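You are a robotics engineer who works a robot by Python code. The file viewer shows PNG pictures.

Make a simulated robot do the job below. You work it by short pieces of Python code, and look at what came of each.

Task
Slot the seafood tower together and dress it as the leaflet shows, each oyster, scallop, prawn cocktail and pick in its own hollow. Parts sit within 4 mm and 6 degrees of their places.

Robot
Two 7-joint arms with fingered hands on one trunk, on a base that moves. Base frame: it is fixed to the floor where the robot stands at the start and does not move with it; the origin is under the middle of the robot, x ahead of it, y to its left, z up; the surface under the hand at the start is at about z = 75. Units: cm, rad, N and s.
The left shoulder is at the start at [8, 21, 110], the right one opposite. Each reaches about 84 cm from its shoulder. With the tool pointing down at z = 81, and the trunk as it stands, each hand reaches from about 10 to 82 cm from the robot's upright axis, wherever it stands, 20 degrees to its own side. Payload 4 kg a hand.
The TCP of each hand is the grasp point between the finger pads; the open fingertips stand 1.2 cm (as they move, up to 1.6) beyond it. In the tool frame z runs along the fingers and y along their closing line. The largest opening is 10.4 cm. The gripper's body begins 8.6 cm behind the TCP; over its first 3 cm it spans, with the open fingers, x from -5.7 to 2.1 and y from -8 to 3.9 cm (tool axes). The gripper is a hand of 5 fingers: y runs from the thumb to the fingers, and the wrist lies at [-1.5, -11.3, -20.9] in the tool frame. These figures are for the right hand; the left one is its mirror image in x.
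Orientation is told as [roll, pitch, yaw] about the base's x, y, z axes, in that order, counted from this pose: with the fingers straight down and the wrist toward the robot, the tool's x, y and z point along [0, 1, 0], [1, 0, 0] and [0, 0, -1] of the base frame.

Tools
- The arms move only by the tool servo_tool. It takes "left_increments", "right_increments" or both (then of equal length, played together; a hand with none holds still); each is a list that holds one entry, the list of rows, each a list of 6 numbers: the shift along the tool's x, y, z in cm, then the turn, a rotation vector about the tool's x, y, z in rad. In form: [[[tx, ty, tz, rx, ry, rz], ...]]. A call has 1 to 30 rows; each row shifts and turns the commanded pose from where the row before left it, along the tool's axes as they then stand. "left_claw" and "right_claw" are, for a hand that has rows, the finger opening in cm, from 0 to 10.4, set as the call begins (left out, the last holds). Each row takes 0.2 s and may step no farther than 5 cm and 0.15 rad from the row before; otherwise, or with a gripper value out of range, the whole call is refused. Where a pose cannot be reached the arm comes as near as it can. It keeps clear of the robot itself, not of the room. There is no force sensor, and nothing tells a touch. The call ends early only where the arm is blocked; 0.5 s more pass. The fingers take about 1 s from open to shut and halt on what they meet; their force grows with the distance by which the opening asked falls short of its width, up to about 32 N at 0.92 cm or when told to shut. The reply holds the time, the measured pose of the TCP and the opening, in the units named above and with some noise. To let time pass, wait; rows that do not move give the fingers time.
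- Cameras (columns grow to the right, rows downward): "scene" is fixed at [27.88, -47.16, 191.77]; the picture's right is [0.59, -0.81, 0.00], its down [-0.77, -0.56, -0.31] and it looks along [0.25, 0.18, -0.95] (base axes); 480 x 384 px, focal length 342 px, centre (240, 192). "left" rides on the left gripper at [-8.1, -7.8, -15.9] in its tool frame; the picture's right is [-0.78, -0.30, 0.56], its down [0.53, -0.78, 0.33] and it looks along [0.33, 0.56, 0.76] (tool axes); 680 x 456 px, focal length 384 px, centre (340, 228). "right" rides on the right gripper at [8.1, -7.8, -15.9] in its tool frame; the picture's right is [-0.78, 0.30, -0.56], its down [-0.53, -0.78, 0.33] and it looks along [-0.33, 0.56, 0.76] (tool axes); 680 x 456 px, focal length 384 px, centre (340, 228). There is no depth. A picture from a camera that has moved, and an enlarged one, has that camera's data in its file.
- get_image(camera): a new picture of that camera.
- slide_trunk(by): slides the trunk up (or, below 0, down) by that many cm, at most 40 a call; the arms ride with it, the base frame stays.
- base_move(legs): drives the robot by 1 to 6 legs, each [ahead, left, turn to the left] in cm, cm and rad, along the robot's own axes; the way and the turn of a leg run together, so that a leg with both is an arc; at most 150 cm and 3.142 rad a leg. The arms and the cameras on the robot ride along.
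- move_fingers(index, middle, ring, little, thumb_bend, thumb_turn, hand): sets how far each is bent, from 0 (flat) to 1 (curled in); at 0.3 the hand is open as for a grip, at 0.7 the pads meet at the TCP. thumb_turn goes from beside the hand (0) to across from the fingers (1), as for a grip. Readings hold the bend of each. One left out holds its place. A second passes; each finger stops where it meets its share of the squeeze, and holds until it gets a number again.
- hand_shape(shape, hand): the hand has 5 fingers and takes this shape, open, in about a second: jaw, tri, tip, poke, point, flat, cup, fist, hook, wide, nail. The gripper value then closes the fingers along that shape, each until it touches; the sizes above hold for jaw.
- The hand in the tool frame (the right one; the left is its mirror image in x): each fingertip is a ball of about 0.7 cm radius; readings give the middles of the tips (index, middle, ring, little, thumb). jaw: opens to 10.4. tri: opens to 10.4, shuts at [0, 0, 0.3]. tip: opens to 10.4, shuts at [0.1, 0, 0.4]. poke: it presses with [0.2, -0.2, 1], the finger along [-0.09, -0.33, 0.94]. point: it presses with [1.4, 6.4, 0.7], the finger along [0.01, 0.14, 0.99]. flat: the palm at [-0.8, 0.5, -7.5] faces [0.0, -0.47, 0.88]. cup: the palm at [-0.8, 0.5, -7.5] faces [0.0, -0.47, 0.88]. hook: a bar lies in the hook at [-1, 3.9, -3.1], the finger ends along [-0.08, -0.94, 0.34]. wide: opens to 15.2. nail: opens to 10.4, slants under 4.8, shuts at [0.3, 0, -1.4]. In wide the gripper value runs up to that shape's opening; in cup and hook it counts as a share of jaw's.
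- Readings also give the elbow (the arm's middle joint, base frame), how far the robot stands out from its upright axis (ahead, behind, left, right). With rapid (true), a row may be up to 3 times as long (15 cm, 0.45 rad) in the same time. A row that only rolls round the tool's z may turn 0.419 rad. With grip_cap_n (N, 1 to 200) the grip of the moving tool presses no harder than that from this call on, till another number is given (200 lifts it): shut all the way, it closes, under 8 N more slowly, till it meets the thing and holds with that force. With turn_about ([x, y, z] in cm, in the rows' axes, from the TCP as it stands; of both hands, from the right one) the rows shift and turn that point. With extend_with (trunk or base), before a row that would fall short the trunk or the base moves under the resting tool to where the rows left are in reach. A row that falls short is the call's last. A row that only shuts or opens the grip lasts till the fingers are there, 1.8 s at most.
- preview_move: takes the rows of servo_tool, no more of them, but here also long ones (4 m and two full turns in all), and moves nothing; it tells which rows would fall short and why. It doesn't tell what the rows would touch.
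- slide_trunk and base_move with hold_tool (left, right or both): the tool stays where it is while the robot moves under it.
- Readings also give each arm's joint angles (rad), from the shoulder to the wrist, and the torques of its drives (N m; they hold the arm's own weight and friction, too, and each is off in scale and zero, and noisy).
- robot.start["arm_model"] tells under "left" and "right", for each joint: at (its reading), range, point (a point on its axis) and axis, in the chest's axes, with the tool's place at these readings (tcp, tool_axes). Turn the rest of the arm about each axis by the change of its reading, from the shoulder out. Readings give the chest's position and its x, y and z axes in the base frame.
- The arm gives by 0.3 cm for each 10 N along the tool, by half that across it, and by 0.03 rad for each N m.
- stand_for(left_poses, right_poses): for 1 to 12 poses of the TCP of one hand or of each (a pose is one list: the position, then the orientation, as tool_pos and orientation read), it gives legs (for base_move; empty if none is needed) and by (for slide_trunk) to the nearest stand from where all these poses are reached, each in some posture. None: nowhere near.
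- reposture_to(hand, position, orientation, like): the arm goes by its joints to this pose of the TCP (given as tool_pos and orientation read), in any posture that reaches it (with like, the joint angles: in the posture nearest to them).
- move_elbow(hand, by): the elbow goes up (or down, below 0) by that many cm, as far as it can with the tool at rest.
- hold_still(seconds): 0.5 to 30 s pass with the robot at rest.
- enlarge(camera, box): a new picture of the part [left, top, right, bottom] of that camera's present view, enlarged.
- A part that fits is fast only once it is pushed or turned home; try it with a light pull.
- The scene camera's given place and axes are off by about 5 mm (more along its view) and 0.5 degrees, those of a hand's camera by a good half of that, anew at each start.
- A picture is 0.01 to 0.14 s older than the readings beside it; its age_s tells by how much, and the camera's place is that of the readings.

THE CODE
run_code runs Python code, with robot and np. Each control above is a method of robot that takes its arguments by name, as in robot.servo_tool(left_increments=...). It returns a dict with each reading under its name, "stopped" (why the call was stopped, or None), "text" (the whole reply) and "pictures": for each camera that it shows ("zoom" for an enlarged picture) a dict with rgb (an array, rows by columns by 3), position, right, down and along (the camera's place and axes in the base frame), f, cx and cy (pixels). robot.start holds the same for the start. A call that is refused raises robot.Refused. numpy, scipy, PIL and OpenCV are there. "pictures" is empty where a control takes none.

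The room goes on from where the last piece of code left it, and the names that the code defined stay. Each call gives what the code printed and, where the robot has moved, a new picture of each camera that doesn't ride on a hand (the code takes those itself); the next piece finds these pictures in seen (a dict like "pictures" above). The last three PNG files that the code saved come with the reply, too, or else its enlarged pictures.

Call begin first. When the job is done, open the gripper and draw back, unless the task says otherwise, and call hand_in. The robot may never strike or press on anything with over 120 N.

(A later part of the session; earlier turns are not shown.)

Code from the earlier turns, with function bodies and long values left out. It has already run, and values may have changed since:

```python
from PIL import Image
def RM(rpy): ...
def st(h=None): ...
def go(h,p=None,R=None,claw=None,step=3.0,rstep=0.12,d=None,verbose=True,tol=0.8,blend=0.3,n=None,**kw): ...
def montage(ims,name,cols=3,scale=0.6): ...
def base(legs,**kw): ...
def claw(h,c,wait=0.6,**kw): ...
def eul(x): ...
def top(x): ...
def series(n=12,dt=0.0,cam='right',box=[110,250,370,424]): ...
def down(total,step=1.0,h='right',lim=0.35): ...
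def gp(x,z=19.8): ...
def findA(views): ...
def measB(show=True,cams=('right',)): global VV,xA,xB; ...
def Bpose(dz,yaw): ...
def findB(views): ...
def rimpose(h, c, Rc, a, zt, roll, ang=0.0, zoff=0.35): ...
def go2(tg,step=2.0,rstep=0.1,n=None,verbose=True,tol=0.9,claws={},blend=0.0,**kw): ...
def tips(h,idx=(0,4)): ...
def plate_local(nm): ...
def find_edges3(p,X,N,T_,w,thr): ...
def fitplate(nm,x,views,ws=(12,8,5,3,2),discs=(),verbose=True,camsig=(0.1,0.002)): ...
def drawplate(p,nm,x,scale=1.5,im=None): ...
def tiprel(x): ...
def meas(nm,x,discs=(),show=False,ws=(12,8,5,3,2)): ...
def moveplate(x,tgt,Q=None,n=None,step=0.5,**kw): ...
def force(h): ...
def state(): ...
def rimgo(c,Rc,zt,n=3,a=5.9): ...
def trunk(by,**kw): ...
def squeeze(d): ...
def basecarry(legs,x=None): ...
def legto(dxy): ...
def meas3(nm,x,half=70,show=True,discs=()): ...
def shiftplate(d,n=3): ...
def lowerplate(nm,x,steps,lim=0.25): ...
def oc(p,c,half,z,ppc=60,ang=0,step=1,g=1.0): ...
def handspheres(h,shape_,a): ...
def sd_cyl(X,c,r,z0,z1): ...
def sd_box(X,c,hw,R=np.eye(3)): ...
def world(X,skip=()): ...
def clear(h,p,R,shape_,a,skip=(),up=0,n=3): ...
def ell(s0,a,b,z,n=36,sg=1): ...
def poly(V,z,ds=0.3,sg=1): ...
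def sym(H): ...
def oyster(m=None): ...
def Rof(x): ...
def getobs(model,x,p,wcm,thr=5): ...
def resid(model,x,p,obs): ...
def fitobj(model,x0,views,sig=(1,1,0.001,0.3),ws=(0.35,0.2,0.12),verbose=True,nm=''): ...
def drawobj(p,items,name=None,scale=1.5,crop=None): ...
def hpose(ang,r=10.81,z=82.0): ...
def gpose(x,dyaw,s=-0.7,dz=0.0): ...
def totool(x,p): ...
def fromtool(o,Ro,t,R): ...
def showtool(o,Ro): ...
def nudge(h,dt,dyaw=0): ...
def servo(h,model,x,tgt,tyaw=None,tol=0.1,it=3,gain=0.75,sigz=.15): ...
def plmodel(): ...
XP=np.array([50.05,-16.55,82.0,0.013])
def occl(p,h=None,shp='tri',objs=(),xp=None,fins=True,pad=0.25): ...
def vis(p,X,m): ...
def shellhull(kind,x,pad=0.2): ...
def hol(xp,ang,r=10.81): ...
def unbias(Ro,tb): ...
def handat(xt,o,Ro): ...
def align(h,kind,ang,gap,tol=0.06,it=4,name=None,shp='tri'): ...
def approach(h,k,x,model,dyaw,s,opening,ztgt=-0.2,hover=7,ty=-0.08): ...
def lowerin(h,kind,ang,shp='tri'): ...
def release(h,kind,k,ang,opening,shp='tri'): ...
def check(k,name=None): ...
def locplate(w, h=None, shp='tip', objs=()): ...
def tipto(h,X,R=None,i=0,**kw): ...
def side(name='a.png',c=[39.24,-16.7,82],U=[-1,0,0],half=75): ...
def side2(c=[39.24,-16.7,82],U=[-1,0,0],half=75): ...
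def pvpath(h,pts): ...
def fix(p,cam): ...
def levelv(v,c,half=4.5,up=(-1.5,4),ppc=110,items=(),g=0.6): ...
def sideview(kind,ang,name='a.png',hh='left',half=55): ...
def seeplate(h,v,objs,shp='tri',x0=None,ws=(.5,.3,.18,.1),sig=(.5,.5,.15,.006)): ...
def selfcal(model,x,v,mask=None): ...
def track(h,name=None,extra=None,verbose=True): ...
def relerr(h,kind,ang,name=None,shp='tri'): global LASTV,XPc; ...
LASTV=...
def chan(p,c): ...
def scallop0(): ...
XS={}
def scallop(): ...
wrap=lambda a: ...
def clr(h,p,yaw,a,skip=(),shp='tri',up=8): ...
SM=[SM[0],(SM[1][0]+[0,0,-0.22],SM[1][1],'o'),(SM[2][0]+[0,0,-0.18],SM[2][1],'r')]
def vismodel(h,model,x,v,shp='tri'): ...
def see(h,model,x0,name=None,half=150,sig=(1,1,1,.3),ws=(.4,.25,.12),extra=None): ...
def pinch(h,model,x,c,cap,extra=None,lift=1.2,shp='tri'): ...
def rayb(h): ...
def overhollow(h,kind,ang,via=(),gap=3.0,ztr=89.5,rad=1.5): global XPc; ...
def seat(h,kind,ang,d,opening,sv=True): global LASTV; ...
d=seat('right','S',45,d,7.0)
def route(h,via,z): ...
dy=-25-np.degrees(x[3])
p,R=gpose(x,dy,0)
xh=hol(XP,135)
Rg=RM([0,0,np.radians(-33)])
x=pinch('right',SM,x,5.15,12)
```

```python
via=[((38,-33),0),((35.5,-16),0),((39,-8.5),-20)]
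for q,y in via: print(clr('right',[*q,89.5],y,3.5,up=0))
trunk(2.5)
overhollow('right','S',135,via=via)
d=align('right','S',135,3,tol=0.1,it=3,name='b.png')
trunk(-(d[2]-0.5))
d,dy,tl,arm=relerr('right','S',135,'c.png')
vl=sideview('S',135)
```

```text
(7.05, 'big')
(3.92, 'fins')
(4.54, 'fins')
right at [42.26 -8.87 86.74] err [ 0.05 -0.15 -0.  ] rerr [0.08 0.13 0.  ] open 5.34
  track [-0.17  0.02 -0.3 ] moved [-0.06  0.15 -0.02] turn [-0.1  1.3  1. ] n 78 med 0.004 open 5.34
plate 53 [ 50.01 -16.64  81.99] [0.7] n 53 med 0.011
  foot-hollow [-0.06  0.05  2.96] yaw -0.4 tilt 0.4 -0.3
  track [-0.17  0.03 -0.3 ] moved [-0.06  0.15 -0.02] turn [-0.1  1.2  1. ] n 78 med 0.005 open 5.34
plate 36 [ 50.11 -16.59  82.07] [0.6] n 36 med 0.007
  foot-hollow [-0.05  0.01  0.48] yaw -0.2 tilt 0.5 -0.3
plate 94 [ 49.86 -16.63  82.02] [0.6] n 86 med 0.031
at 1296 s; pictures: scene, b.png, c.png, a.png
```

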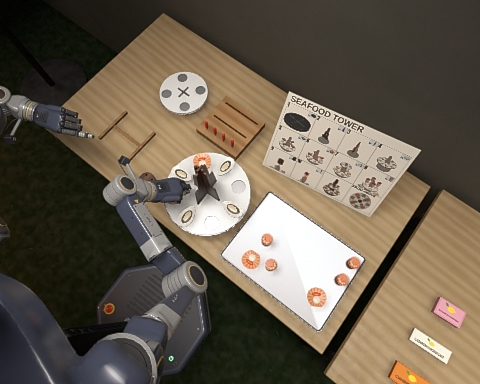

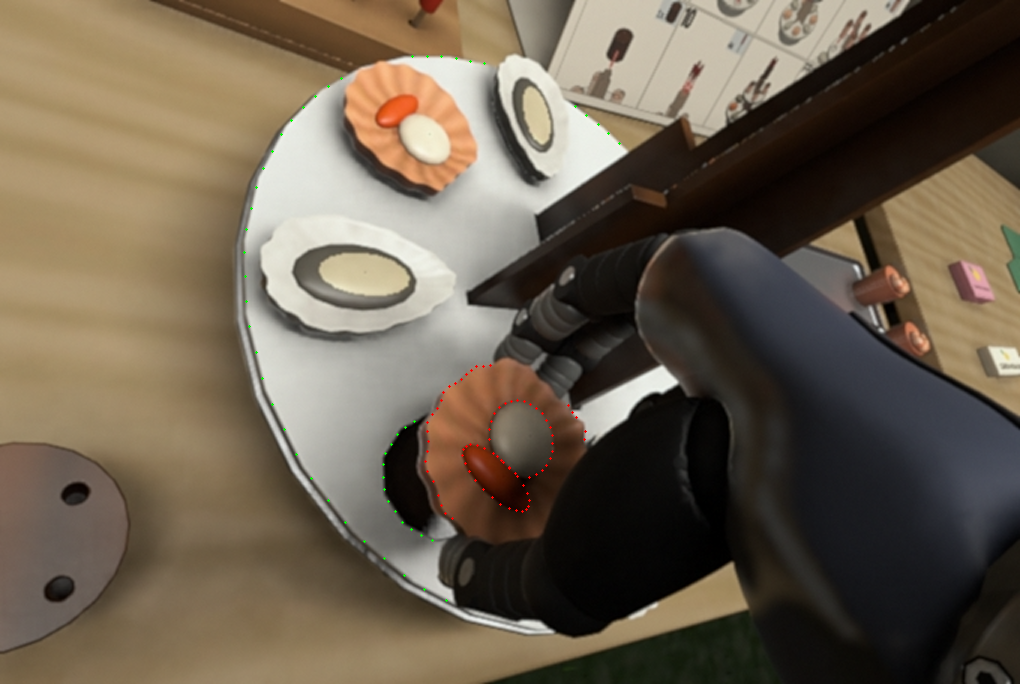

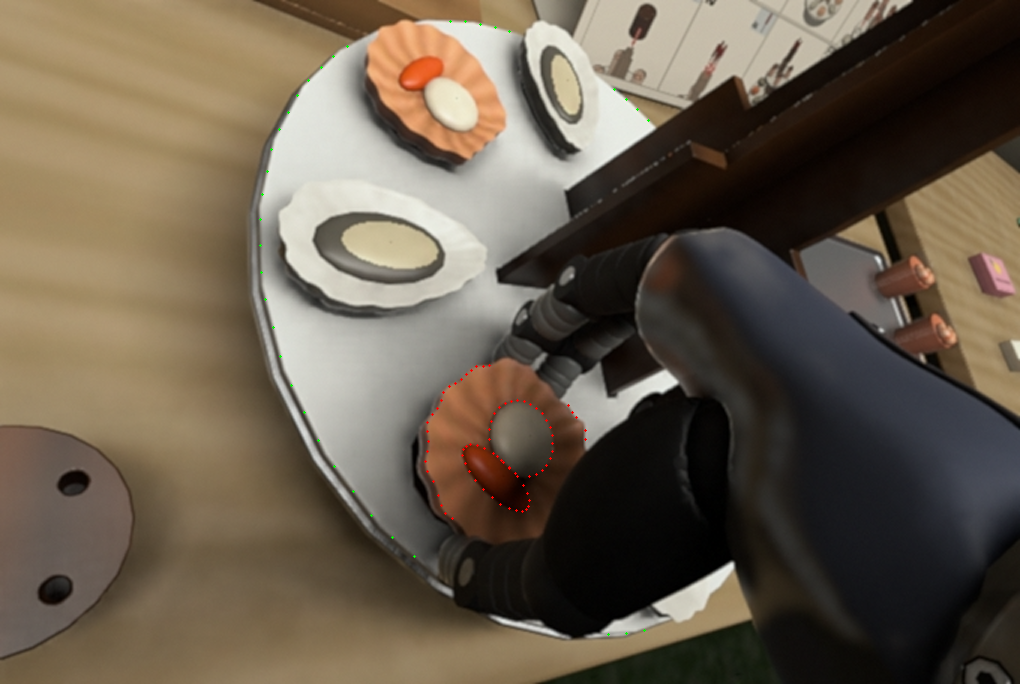

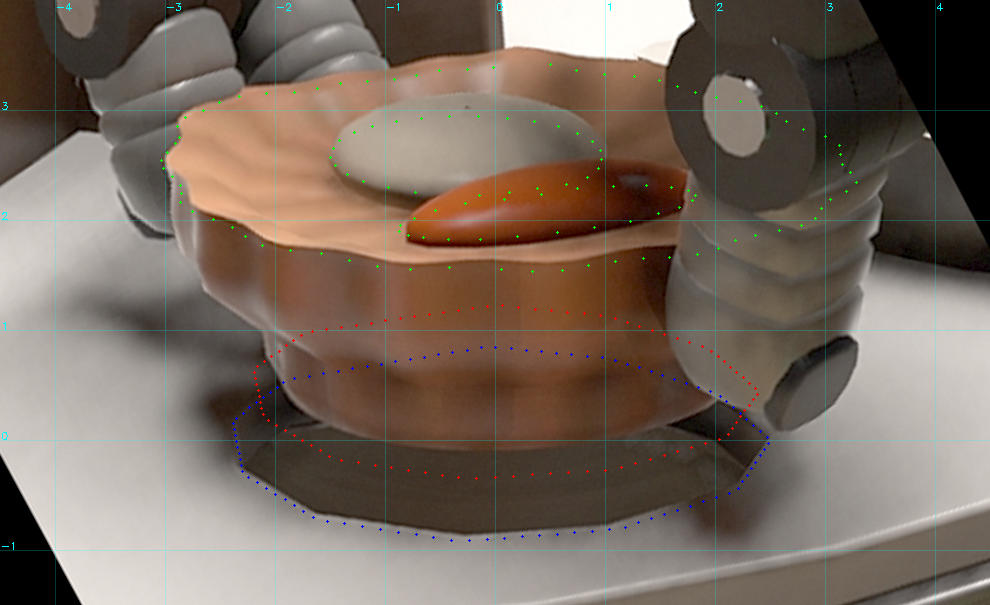

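```python
d=seat('right','S',135,d,7.0)
if d[2]<-0.3:
    release('right','S','S3',135,7.0)
    route('right',[((35.5,-16),0),((38,-33),20),((42,-52),45)],91.5)
    check('S3','c.png'); st('right')
for k in ('S1','S4'): print(k,[(y,clr('right',[*XS[k][:2],77.2],y,4.45,(k,'table'))) for y in ((35,40,45,50) if k=='S1' else (110,115,120,125,130))])
for ang,ys in ((225,(77,82,87,92)),(315,(35,40,45,50,55))): print(ang,[(y,clr('right',[*hol(XP,ang)[:2],83.3],y,4.25,('big',))) for y in ys])
```

```text
track [-0.12  0.03 -0.31] moved [-0.01  0.15 -0.04] turn [0.4 0.2 0.8] n 78 med 0.005 open 5.33
plate 38 [ 50.08 -16.57  81.99] [0.6] n 36 med 0.011
  foot-hollow [-0.06  0.04 -0.15] yaw -0.0 tilt -0.2 0.8
  track [-0.12  0.02 -0.32] moved [-0.01  0.14 -0.05] turn [0.5 0.2 0.8] n 78 med 0.004 open 5.33
plate 37 [ 50.08 -16.65  82.1 ] [0.6] n 33 med 0.01
  foot-hollow [-0.13  0.03 -0.51] yaw -0.0 tilt -0.1 0.9
plate 71 [ 49.88 -16.5   82.07] [0.5] n 66 med 0.027
right open 7.19 [0.43, 0.43, 0.95, 0.96, 0.42, 0.99] [[0.95, 4.22, 0.41], [-0.87, 4.22, 0.45], [-2.49, -0.72, -5.52], [-3.62, -0.8, -6.16], [0.02, -4.24, 0.29]]
  track [-0.13 -0.   -0.19] moved [-0.02  0.12  0.09] turn [0.1 0.9 2.1] n 78 med 0.005 open 7.19
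plate 39 [ 50.05 -16.66  82.09] [0.6] n 36 med 0.011
  foot-hollow [-0.13  0.04 -0.64] yaw -1.3 tilt 0.3 0.2
plate 69 [ 49.86 -16.51  82.07] [0.5] n 61 med 0.02
right open 7.19 [0.43, 0.43, 0.95, 0.96, 0.42, 0.99] [[0.95, 4.22, 0.41], [-0.87, 4.22, 0.45], [-2.49, -0.72, -5.52], [-3.62, -0.8, -6.16], [0.02, -4.24, 0.29]]
S3 off [-0.15  0.06] yaw -1.2
right pos [42.02, -52.57, 91.59] rpy [0.001, -0.001, 0.789] open 7.19 q [1.042, 0.483, -0.436, 1.581, 0.862, -1.785, -1.112] elb [12.27, -48.42, 97.93]
S1 [(35, (0.49, 'tray')), (40, (0.72, 'tray')), (45, (0.97, 'tray')), (50, (1.02, 'C1'))]
S4 [(110, (1.1, 'tray')), (115, (1.25, 'tray')), (120, (1.44, 'tray')), (125, (1.65, 'tray')), (130, (1.9, 'tray'))]
225 [(77, (1.2, 'O2')), (82, (1.01, 'O2')), (87, (0.89, 'O2')), (92, (0.83, 'O2'))]
315 [(35, (1.02, 'O3')), (40, (1.21, 'O3')), (45, (1.03, 'O1')), (50, (0.9, 'O1')), (55, (0.84, 'O1'))]
at 1318 s; pictures: scene, a.png, b.png, c.png
```

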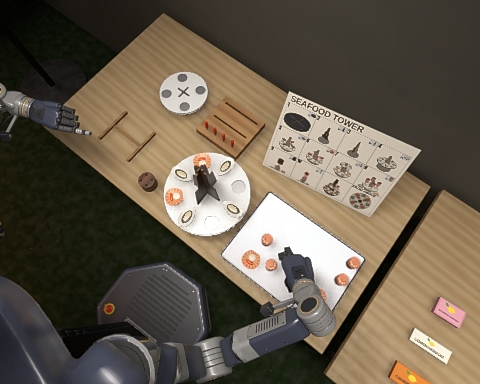

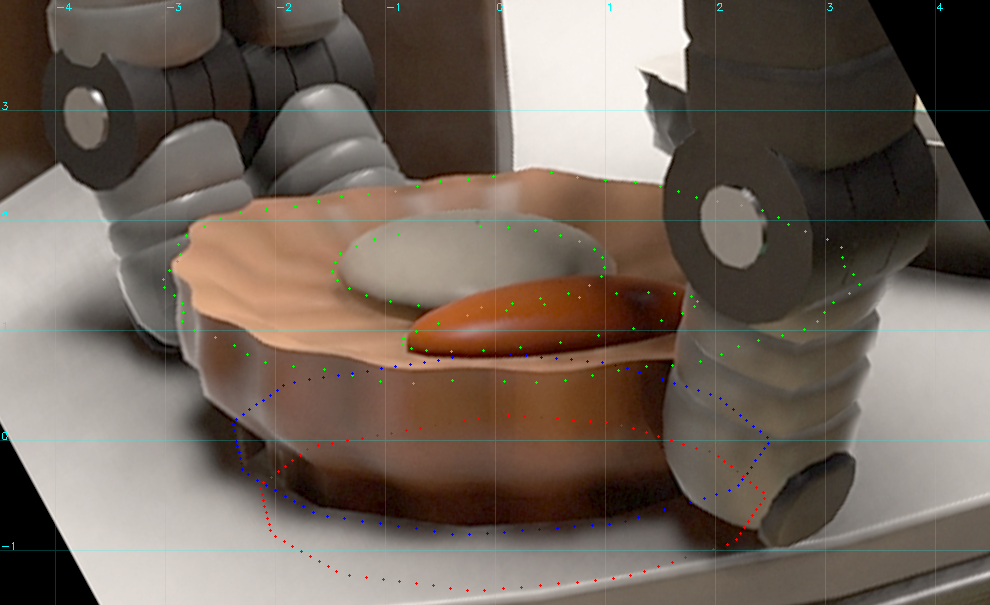

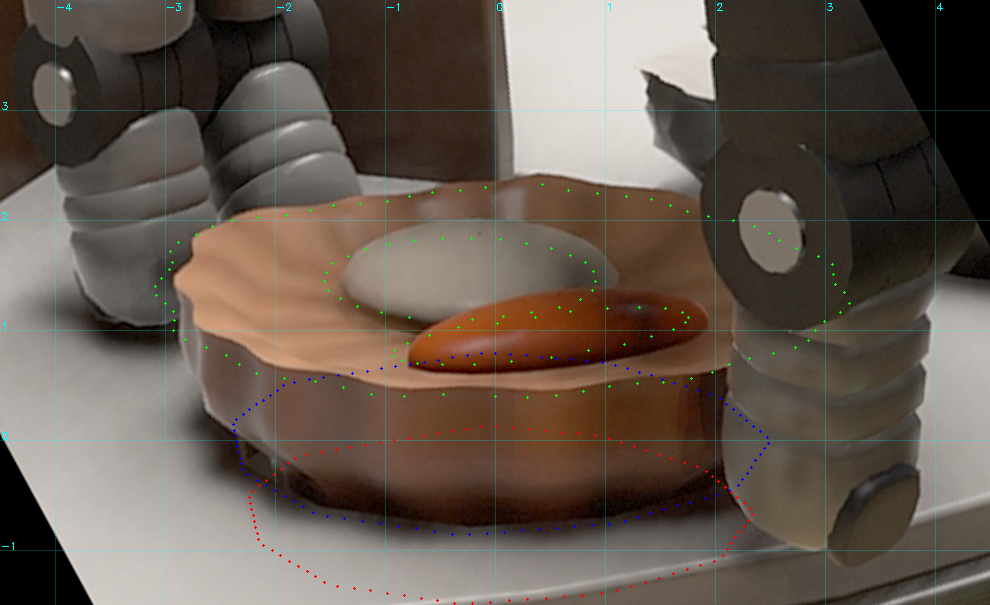

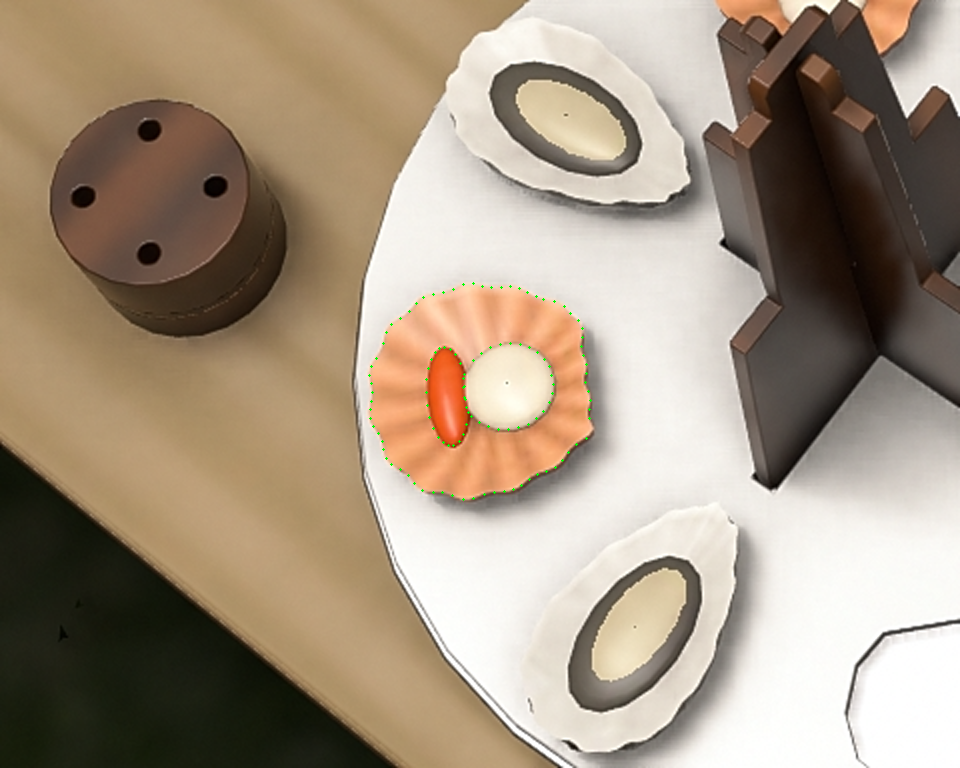

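```python
x=XS['S1']; dy=44-np.degrees(x[3]); p,R=gpose(x,dy,0)
go('right',p+[0,0,12],R,claw=7.5)
xh=hol(XP,225); Rg=RM([0,0,np.radians(87)])
if pvpath('right',[(p+[0,0,3],R),(p+[0,0,12],R),([41.5,-25.5,89.5],Rg),([*xh[:2],86],Rg)]):
    v,x,o,Ro=approach('right','S1',XS['S1'],SM,dy,0,7.5,ztgt=-0.25)
    x=pinch('right',SM,x,5.15,12)
    RAYB=rayb('right')
```

```text
right at [ 40.74 -41.36  89.59] err [-0.07  0.01  0.24] rerr [-0.09 -0.32 -0.11] open 7.58
every row is in reach
right fingertips at the last pose, as now bent (base frame): [[41.9, -19.7, 85.5], [43.7, -19.8, 85.5], [45.0, -25.0, 91.5], [46.1, -25.2, 92.1], [42.3, -28.7, 85.6]]
right at [ 40.77 -41.15  84.39] err [-0.04  0.22  0.04] rerr [ 0.08 -0.16 -0.11] open 7.58
see [ 40.73 -41.18  77.49] [2.7] n 122 med 0.005
  in tool [ 0.02 -0.07  6.9 ] yaw -41.2 tilt 0.1 0.2
right at [ 40.57 -41.28  79.78] err [-0.23  0.   -0.03] rerr [ 0.01 -0.07 -0.21] open 7.58
see [ 40.78 -41.31  77.51] [2.7] n 119 med 0.008
  in tool [-0.16  0.12  2.27] yaw -41.2 tilt 0.1 0.1
right at [ 40.78 -41.24  79.79] err [-0.23  0.03 -0.02] rerr [ 0.01 -0.07 -0.33] open 7.58
see [ 40.72 -41.25  77.52] [2.8] n 99 med 0.012
  in tool [-0.01 -0.11 -0.11] yaw -41.0 tilt 0.1 0.1
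see [ 40.8  -41.29  77.45] [2.8] n 97 med 0.013
  in tool [-0.   -0.13 -0.3 ] yaw -41.0 tilt 0.1 0.1
see [ 40.81 -41.29  77.44] [2.8] n 97 med 0.013
  in tool [-0.01 -0.12 -0.29] yaw -41.0 tilt 0.1 0.1
right open 5.41 [0.5, 0.49, 1.0, 1.0, 0.5, 1.0] [[0.89, 3.42, 0.37], [-0.95, 3.55, 0.52], [-2.55, -0.38, -6.48], [-3.71, -0.64, -7.05], [-0.08, -3.63, 0.39]]
  track [-0.02  0.09 -0.35] moved [-0.01  0.21 -0.05] turn [0.2 0.8 2.1] n 81 med 0.002 open 5.41
  track [ 0.01  0.08 -0.33] moved [ 0.02  0.2  -0.04] turn [ 0.3 -0.7  2. ] n 81 med 0.002 open 5.45
  track [ 0.01  0.1  -0.33] moved [ 0.02  0.22 -0.04] turn [ 0.3 -0.7  2.1] n 81 med 0.002 open 5.45
  track [ 0.01  0.1  -0.33] moved [ 0.02  0.22 -0.04] turn [ 0.3 -0.8  2.1] n 81 med 0.002 open 5.45
outline [ 40.92 -41.12  78.59] [ 1.4 -0.7 -0.3] n 30 med 0.009
[ 0.04  0.   -0.06  0.01 -0.    0.  ]
at 1341 s; pictures: scene, c.png, b.png, a.png
```

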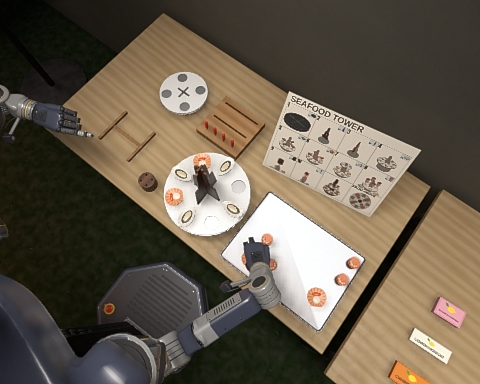

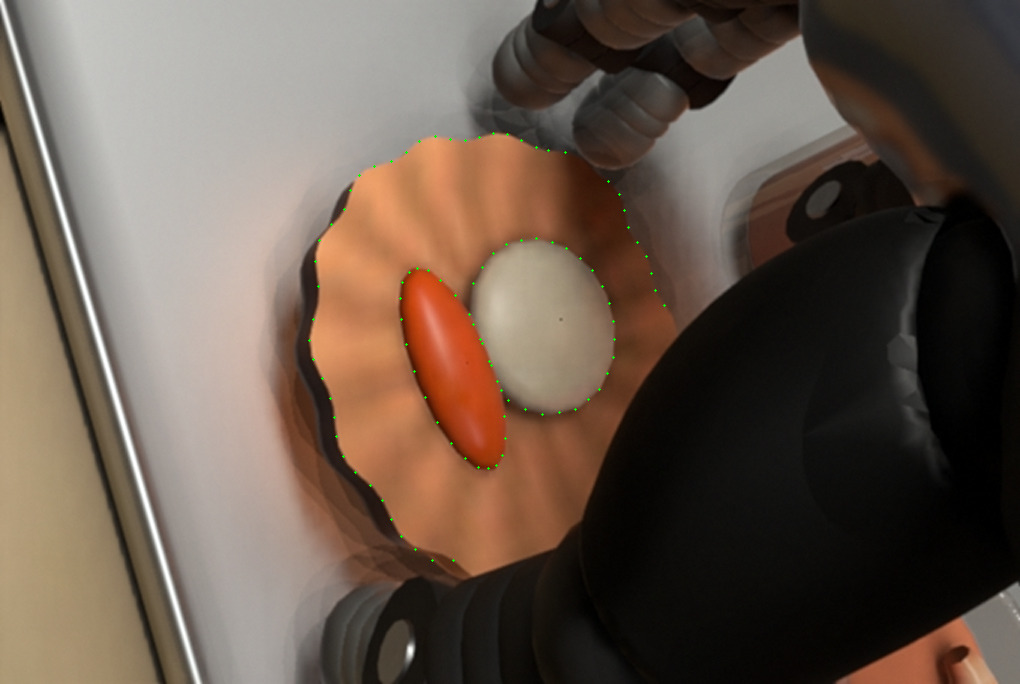

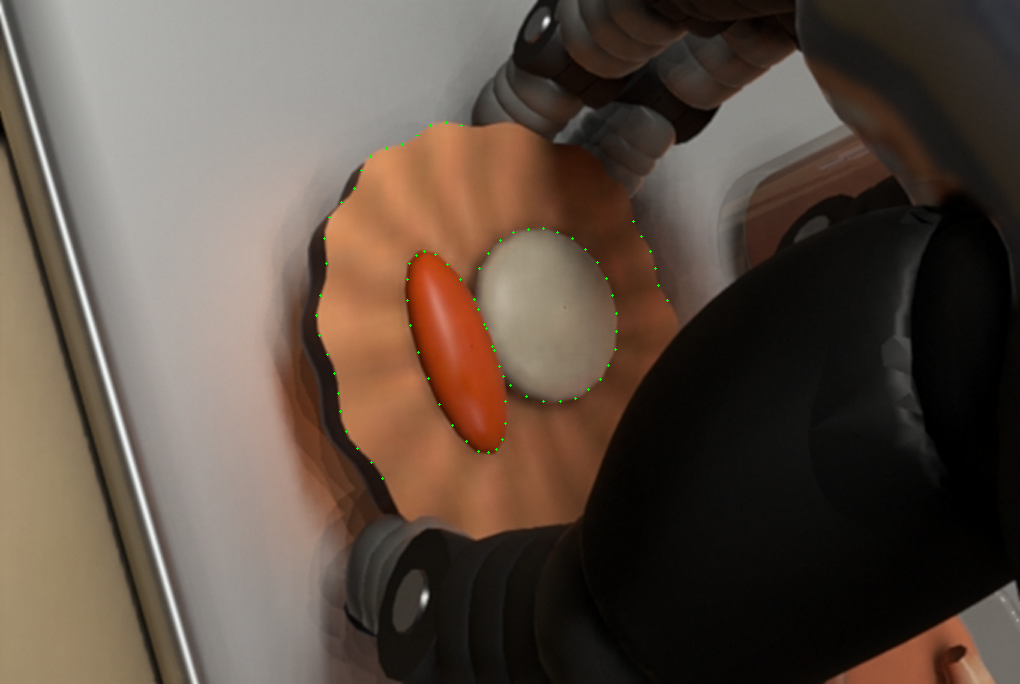

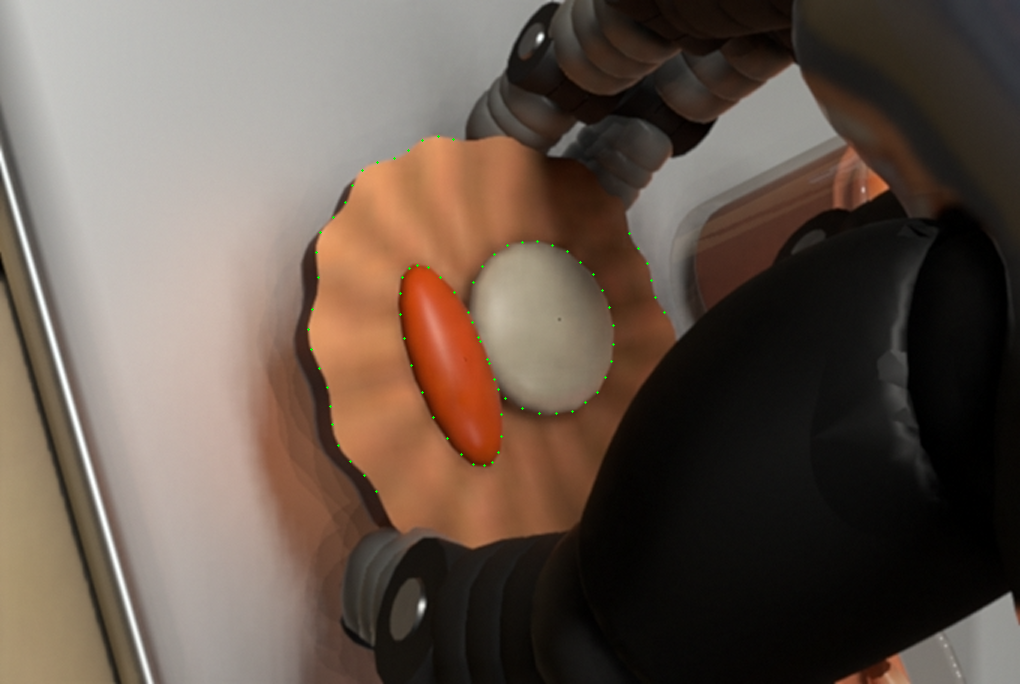

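```python
trunk(2.5)
overhollow('right','S',225,via=[((40.5,-32),70)])
d=align('right','S',225,3,tol=0.07,it=3,name='b.png')
trunk(-(d[2]-0.5))
d,dy,tl,arm=relerr('right','S',225,'c.png')
vl=sideview('S',225,half=45)
```

```text
right at [ 42.45 -24.4   86.63] err [ 0.1   0.14 -0.08] rerr [0.12 0.16 0.07] open 5.44
  track [-0.    0.11 -0.29] moved [0.01 0.23 0.01] turn [0.2 1.2 3.1] n 80 med 0.007 open 5.44
plate 55 [ 49.97 -16.37  81.98] [0.9] n 51 med 0.016
  foot-hollow [-0.03 -0.12  2.84] yaw -1.1 tilt 0.3 2.2
  track [-0.02  0.11 -0.29] moved [-0.01  0.23  0.  ] turn [0.2 1.5 2.3] n 78 med 0.006 open 5.44
plate 59 [ 49.96 -16.38  82.03] [0.6] n 58 med 0.019
  foot-hollow [ 0.   -0.13  2.9 ] yaw 0.7 tilt -0.2 0.2
  track [-0.01  0.12 -0.29] moved [0.   0.24 0.01] turn [0.4 0.6 2.8] n 78 med 0.006 open 5.44
plate 59 [ 49.98 -16.39  81.99] [0.6] n 57 med 0.019
  foot-hollow [ 0.03 -0.09  2.94] yaw 0.2 tilt -0.3 -0.6
  track [-0.01  0.12 -0.28] moved [-0.    0.24  0.02] turn [0.4 0.5 2.9] n 79 med 0.009 open 5.44
plate 57 [ 49.84 -16.43  81.88] [0.7] n 55 med 0.015
  foot-hollow [-0.07  0.14  2.94] yaw 0.1 tilt -0.3 -0.7
  track [-0.05  0.13 -0.29] moved [-0.04  0.26  0.  ] turn [0.7 0.5 2. ] n 76 med 0.007 open 5.44
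plate 44 [ 49.95 -16.47  82.11] [0.7] n 43 med 0.015
  foot-hollow [-0.01  0.25  0.45] yaw 1.0 tilt -0.6 -0.8
plate 52 [ 49.83 -16.64  82.1 ] [0.5] n 51 med 0.009
at 1360 s; pictures: scene, b.png, c.png, a.png
```

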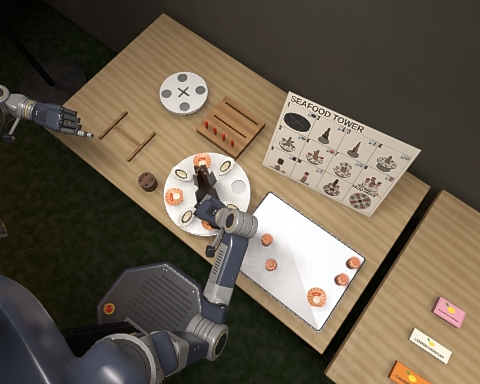

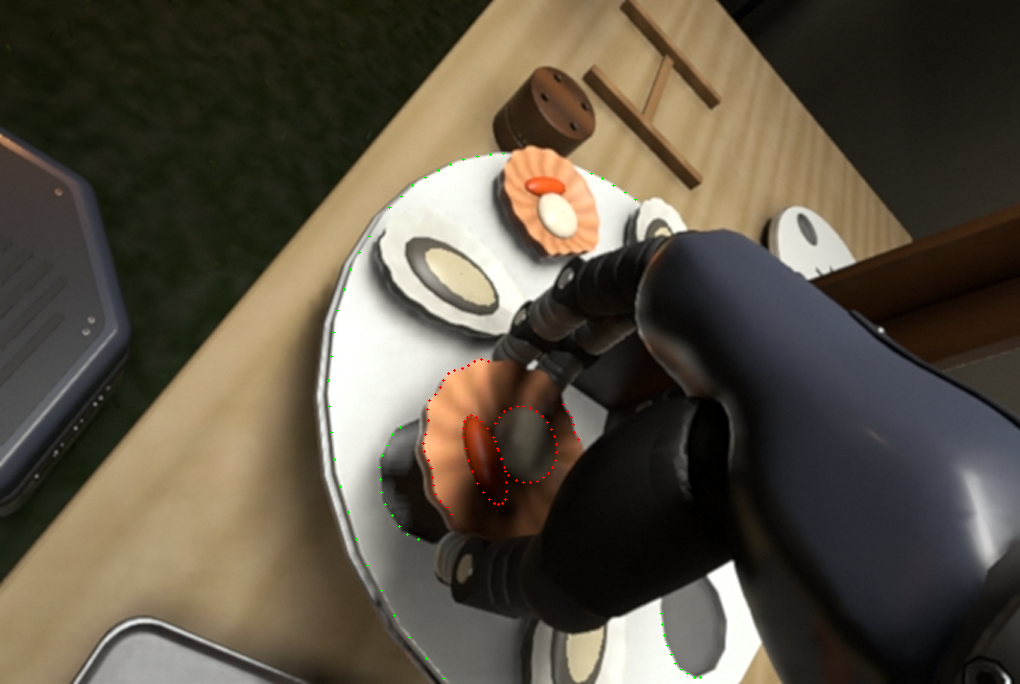

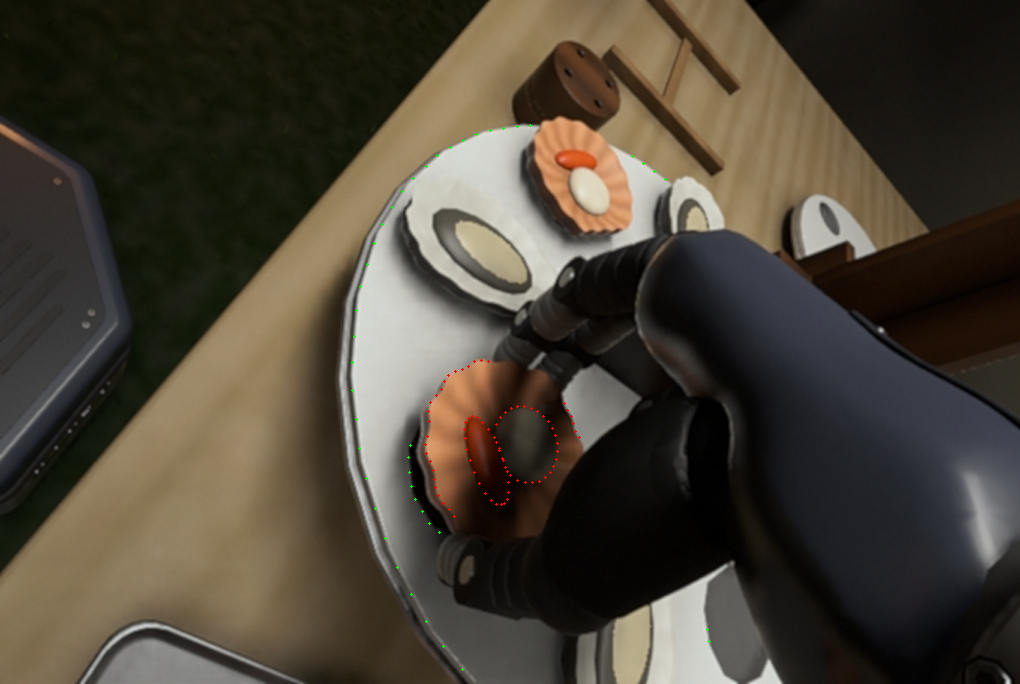

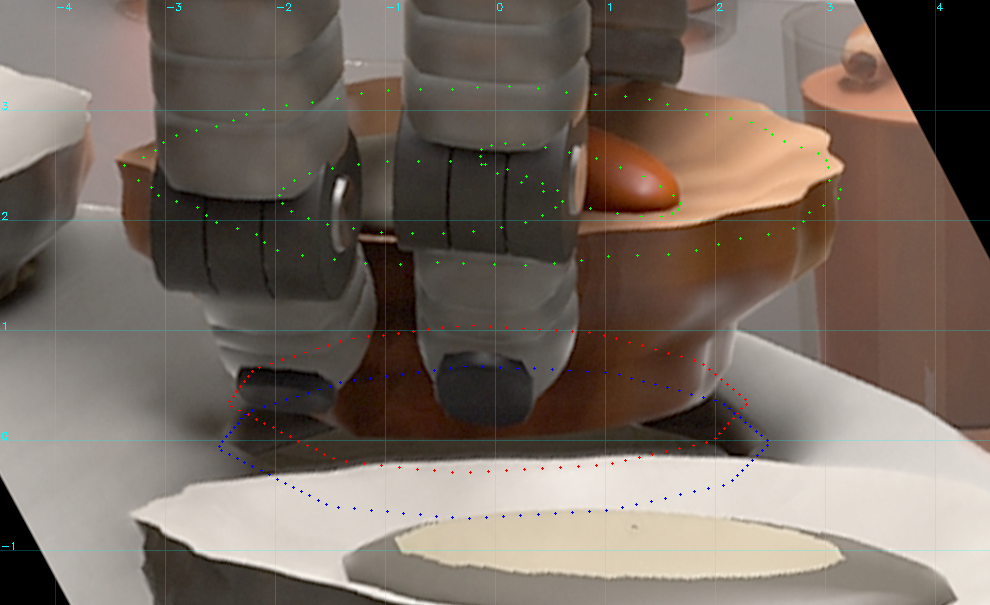

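```python
go('right',d=[0.07,-0.15,0]); XPc=XP.copy(); XPc[2]=81.93
d,dy,tl,arm=relerr('right','S',225,'c.png')
vl=sideview('S',225,half=45)
```

```text
right at [ 42.43 -24.24  84.21] err [ 0.05  0.13 -0.03] rerr [ 0.03  0.21 -0.24] open 5.44
  track [-0.02  0.1  -0.3 ] moved [-0.01  0.22 -0.01] turn [ 0.4 -0.1  3.1] n 77 med 0.007 open 5.44
plate 38 [ 50.03 -16.57  81.92] [0.6] n 37 med 0.012
  foot-hollow [0.05 0.17 0.49] yaw -0.0 tilt -0.3 -1.2
plate 54 [ 49.91 -16.63  82.08] [0.5] n 54 med 0.011
at 1365 s; pictures: scene, c.png, a.png
```

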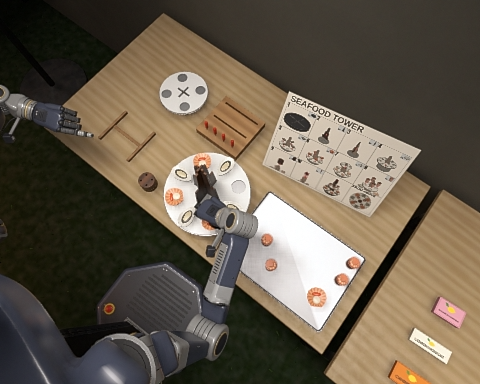

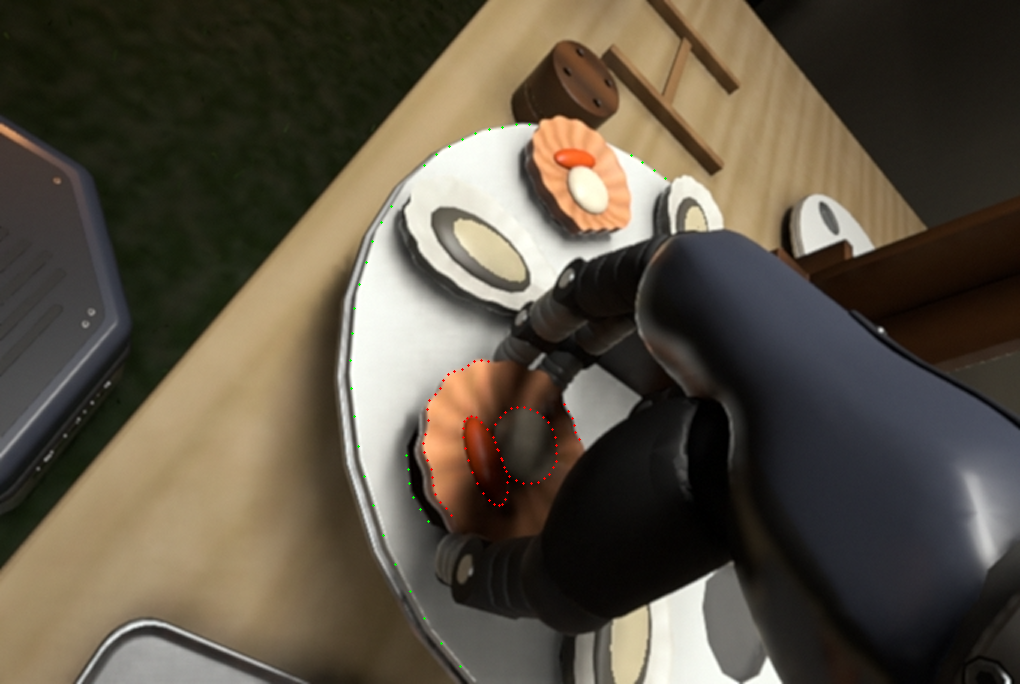

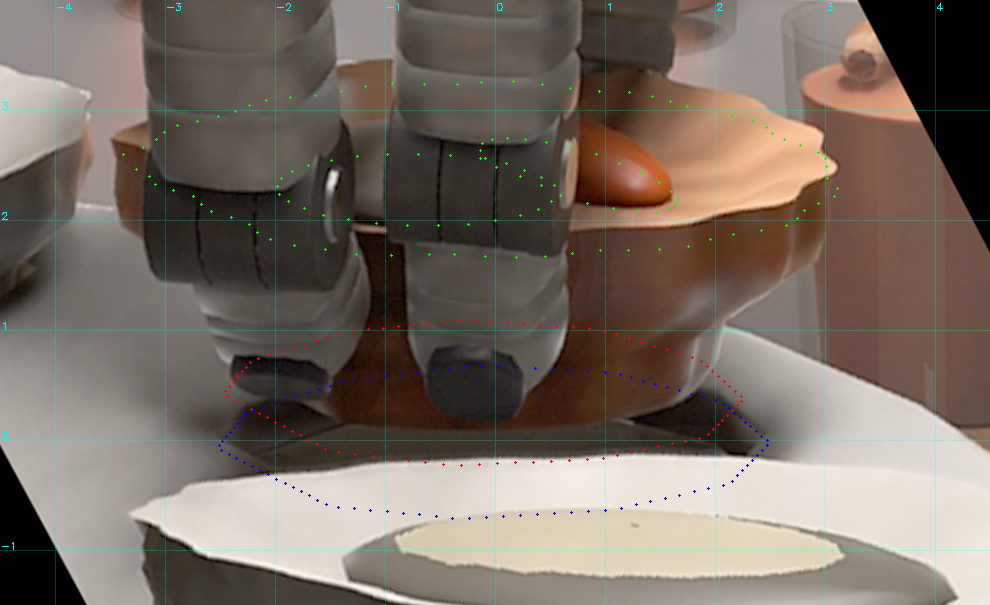

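```python
go('right',d=[-0.07,-0.08,0]); d,dy,tl,arm=relerr('right','S',225)
trunk(-0.6); d,dy,tl,arm=relerr('right','S',225); sideview('S',225,'a.png',half=45)
trunk(-0.5); d,dy,tl,arm=relerr('right','S',225,'c.png'); sideview('S',225,'b.png',half=45);
```

```text
right at [ 42.24 -24.35  84.26] err [-0.07  0.1   0.02] rerr [ 0.03  0.21 -0.24] open 5.45
  track [-0.01  0.08 -0.32] moved [ 0.    0.2  -0.02] turn [-0.3 -0.8  3. ] n 80 med 0.006 open 5.45
plate 33 [ 49.93 -16.51  82.02] [0.6] n 33 med 0.009
  foot-hollow [-0.02  0.    0.45] yaw 0.1 tilt 0.4 -1.9
  track [-0.01  0.09 -0.33] moved [ 0.    0.21 -0.03] turn [-0.2 -0.7  3. ] n 78 med 0.007 open 5.45
plate 34 [ 49.94 -16.45  82.02] [0.6] n 33 med 0.01
  foot-hollow [-0.01  0.05 -0.09] yaw 0.1 tilt 0.3 -1.9
plate 52 [ 50.02 -16.55  81.97] [0.6] n 52 med 0.01
  track [ 0.02  0.11 -0.34] moved [ 0.03  0.23 -0.05] turn [0.4 0.2 2.3] n 78 med 0.007 open 5.41
plate 34 [ 49.93 -16.46  82.04] [0.6] n 34 med 0.01
  foot-hollow [-0.1   0.07 -0.58] yaw 0.7 tilt -0.3 -0.9
plate 47 [ 50.09 -16.58  82.09] [0.6] n 47 med 0.008
at 1375 s; pictures: scene, a.png, c.png, b.png
```

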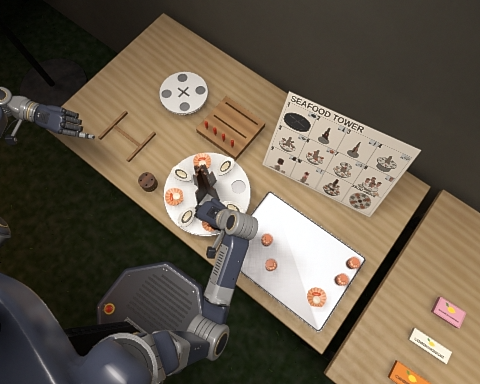

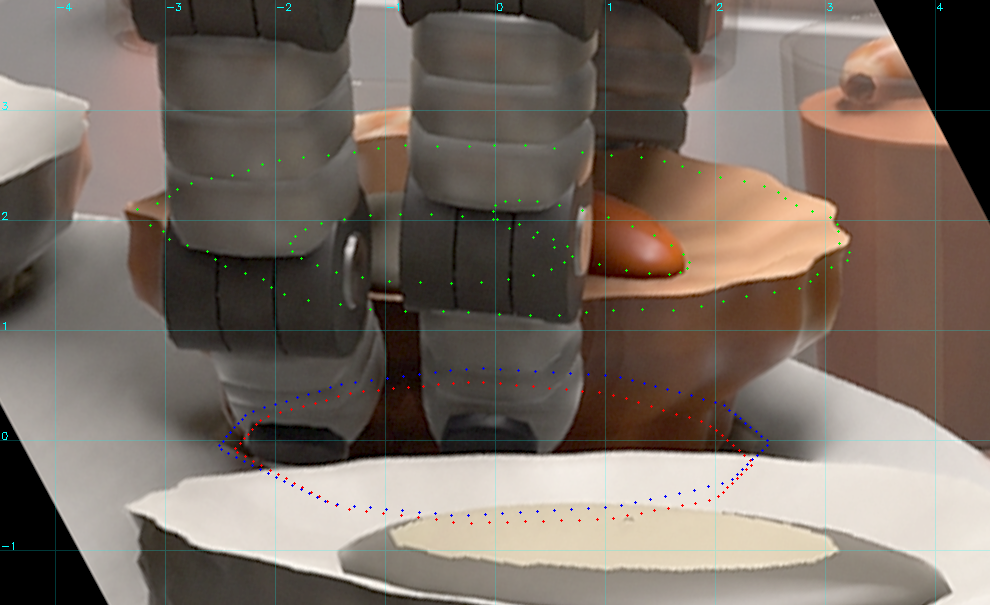

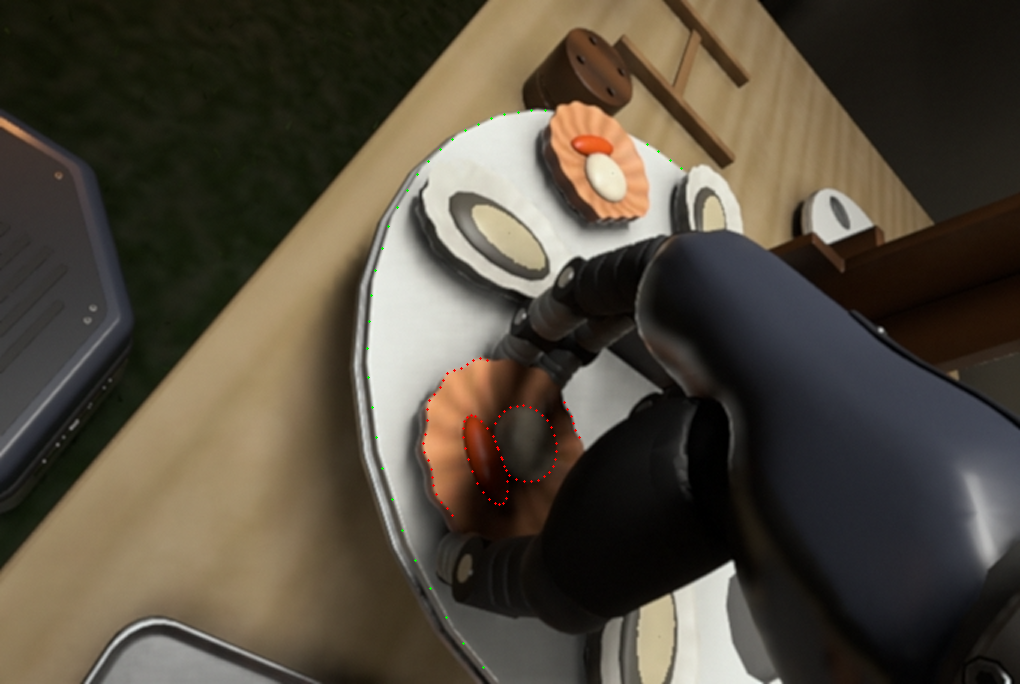

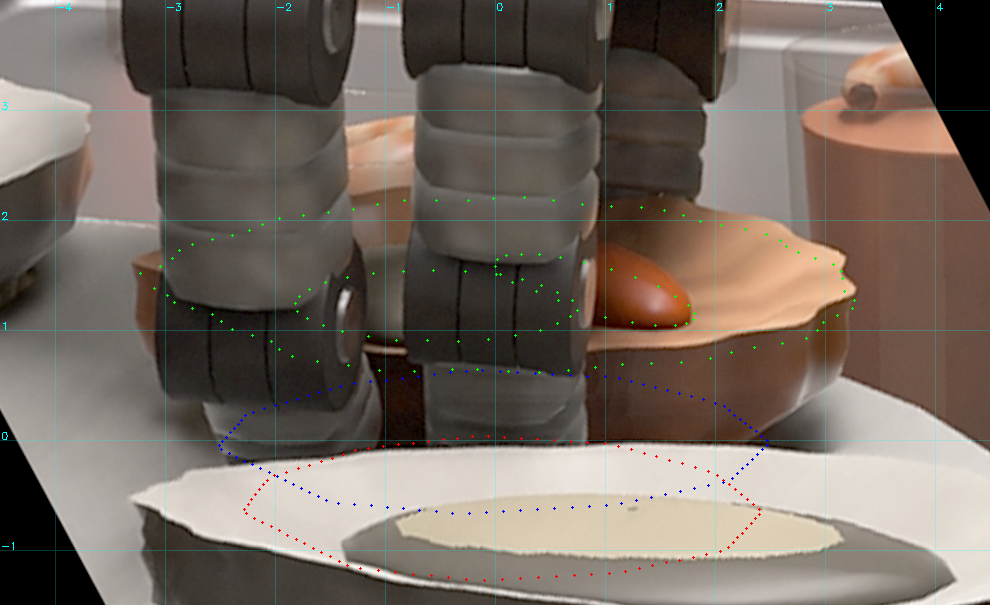

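```python
claw('right',7.0,0.8); d,dy,tl,arm=relerr('right','S',225); LASTV=np.r_[hol(XP,225)+[0,0,1.47,0],0,0]; sideview('S',225,'d.png',half=45)
release('right','S','S1',225,7.0)
route('right',[((40,-33),85),((38,-55),100)],92)
im=check('S1'); montage([im[100:660,:],np.array(Image.open('d.png'))[:560,:960]],'e.png',1,0.8)
base([[7,0,0]])
x=XS['S4']; dy=wrap(118-np.degrees(x[3])); p,R=gpose(x,dy,0)
xh=hol(XP,315); Rg=RM([0,0,np.radians(43)])
st('right')
pvpath('right',[(p+[0,0,12],R),(p+[0,0,2.5],R),(p+[0,0,12],R),([58.8,-25.2,89.5],Rg),([*xh[:2],86],Rg)])
```

```text
right open 7.06 [0.43, 0.43, 0.95, 0.96, 0.43, 0.99] [[0.84, 4.23, 0.42], [-0.73, 4.16, 0.37], [-2.46, -0.71, -5.56], [-3.57, -0.76, -6.21], [0.03, -4.32, 0.29]]
  track [-0.01  0.09 -0.24] moved [-0.    0.21  0.05] turn [0.3 1.7 3. ] n 79 med 0.007 open 7.06
plate 32 [ 49.91 -16.46  82.02] [0.6] n 32 med 0.009
  foot-hollow [-0.12  0.05 -0.66] yaw 0.0 tilt -0.2 0.5
plate 48 [ 49.92 -16.62  81.86] [0.6] n 48 med 0.009
right open 7.06 [0.43, 0.43, 0.95, 0.96, 0.43, 0.99] [[0.84, 4.23, 0.42], [-0.73, 4.16, 0.37], [-2.46, -0.71, -5.56], [-3.57, -0.76, -6.21], [0.03, -4.32, 0.29]]
S1 off [-0.07 -0.  ] yaw 0.1
base [5.01, -16.8, 0.011] [5.56, -16.43, 125.97]
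right pos [44.92, -54.71, 92.21] rpy [-0.003, 0.002, 1.745] open 7.07 q [1.316, 1.023, -1.262, 1.243, 1.58, -1.834, -1.808] elb [18.24, -62.17, 109.74]
every row is in reach
right fingertips at the last pose, as now bent (base frame): [[60.3, -20.7, 85.6], [61.4, -22.0, 85.6], [59.0, -26.6, 91.5], [59.7, -27.4, 92.2], [54.7, -27.2, 85.7]]
at 1393 s; pictures: scene, d.png, e.png
```

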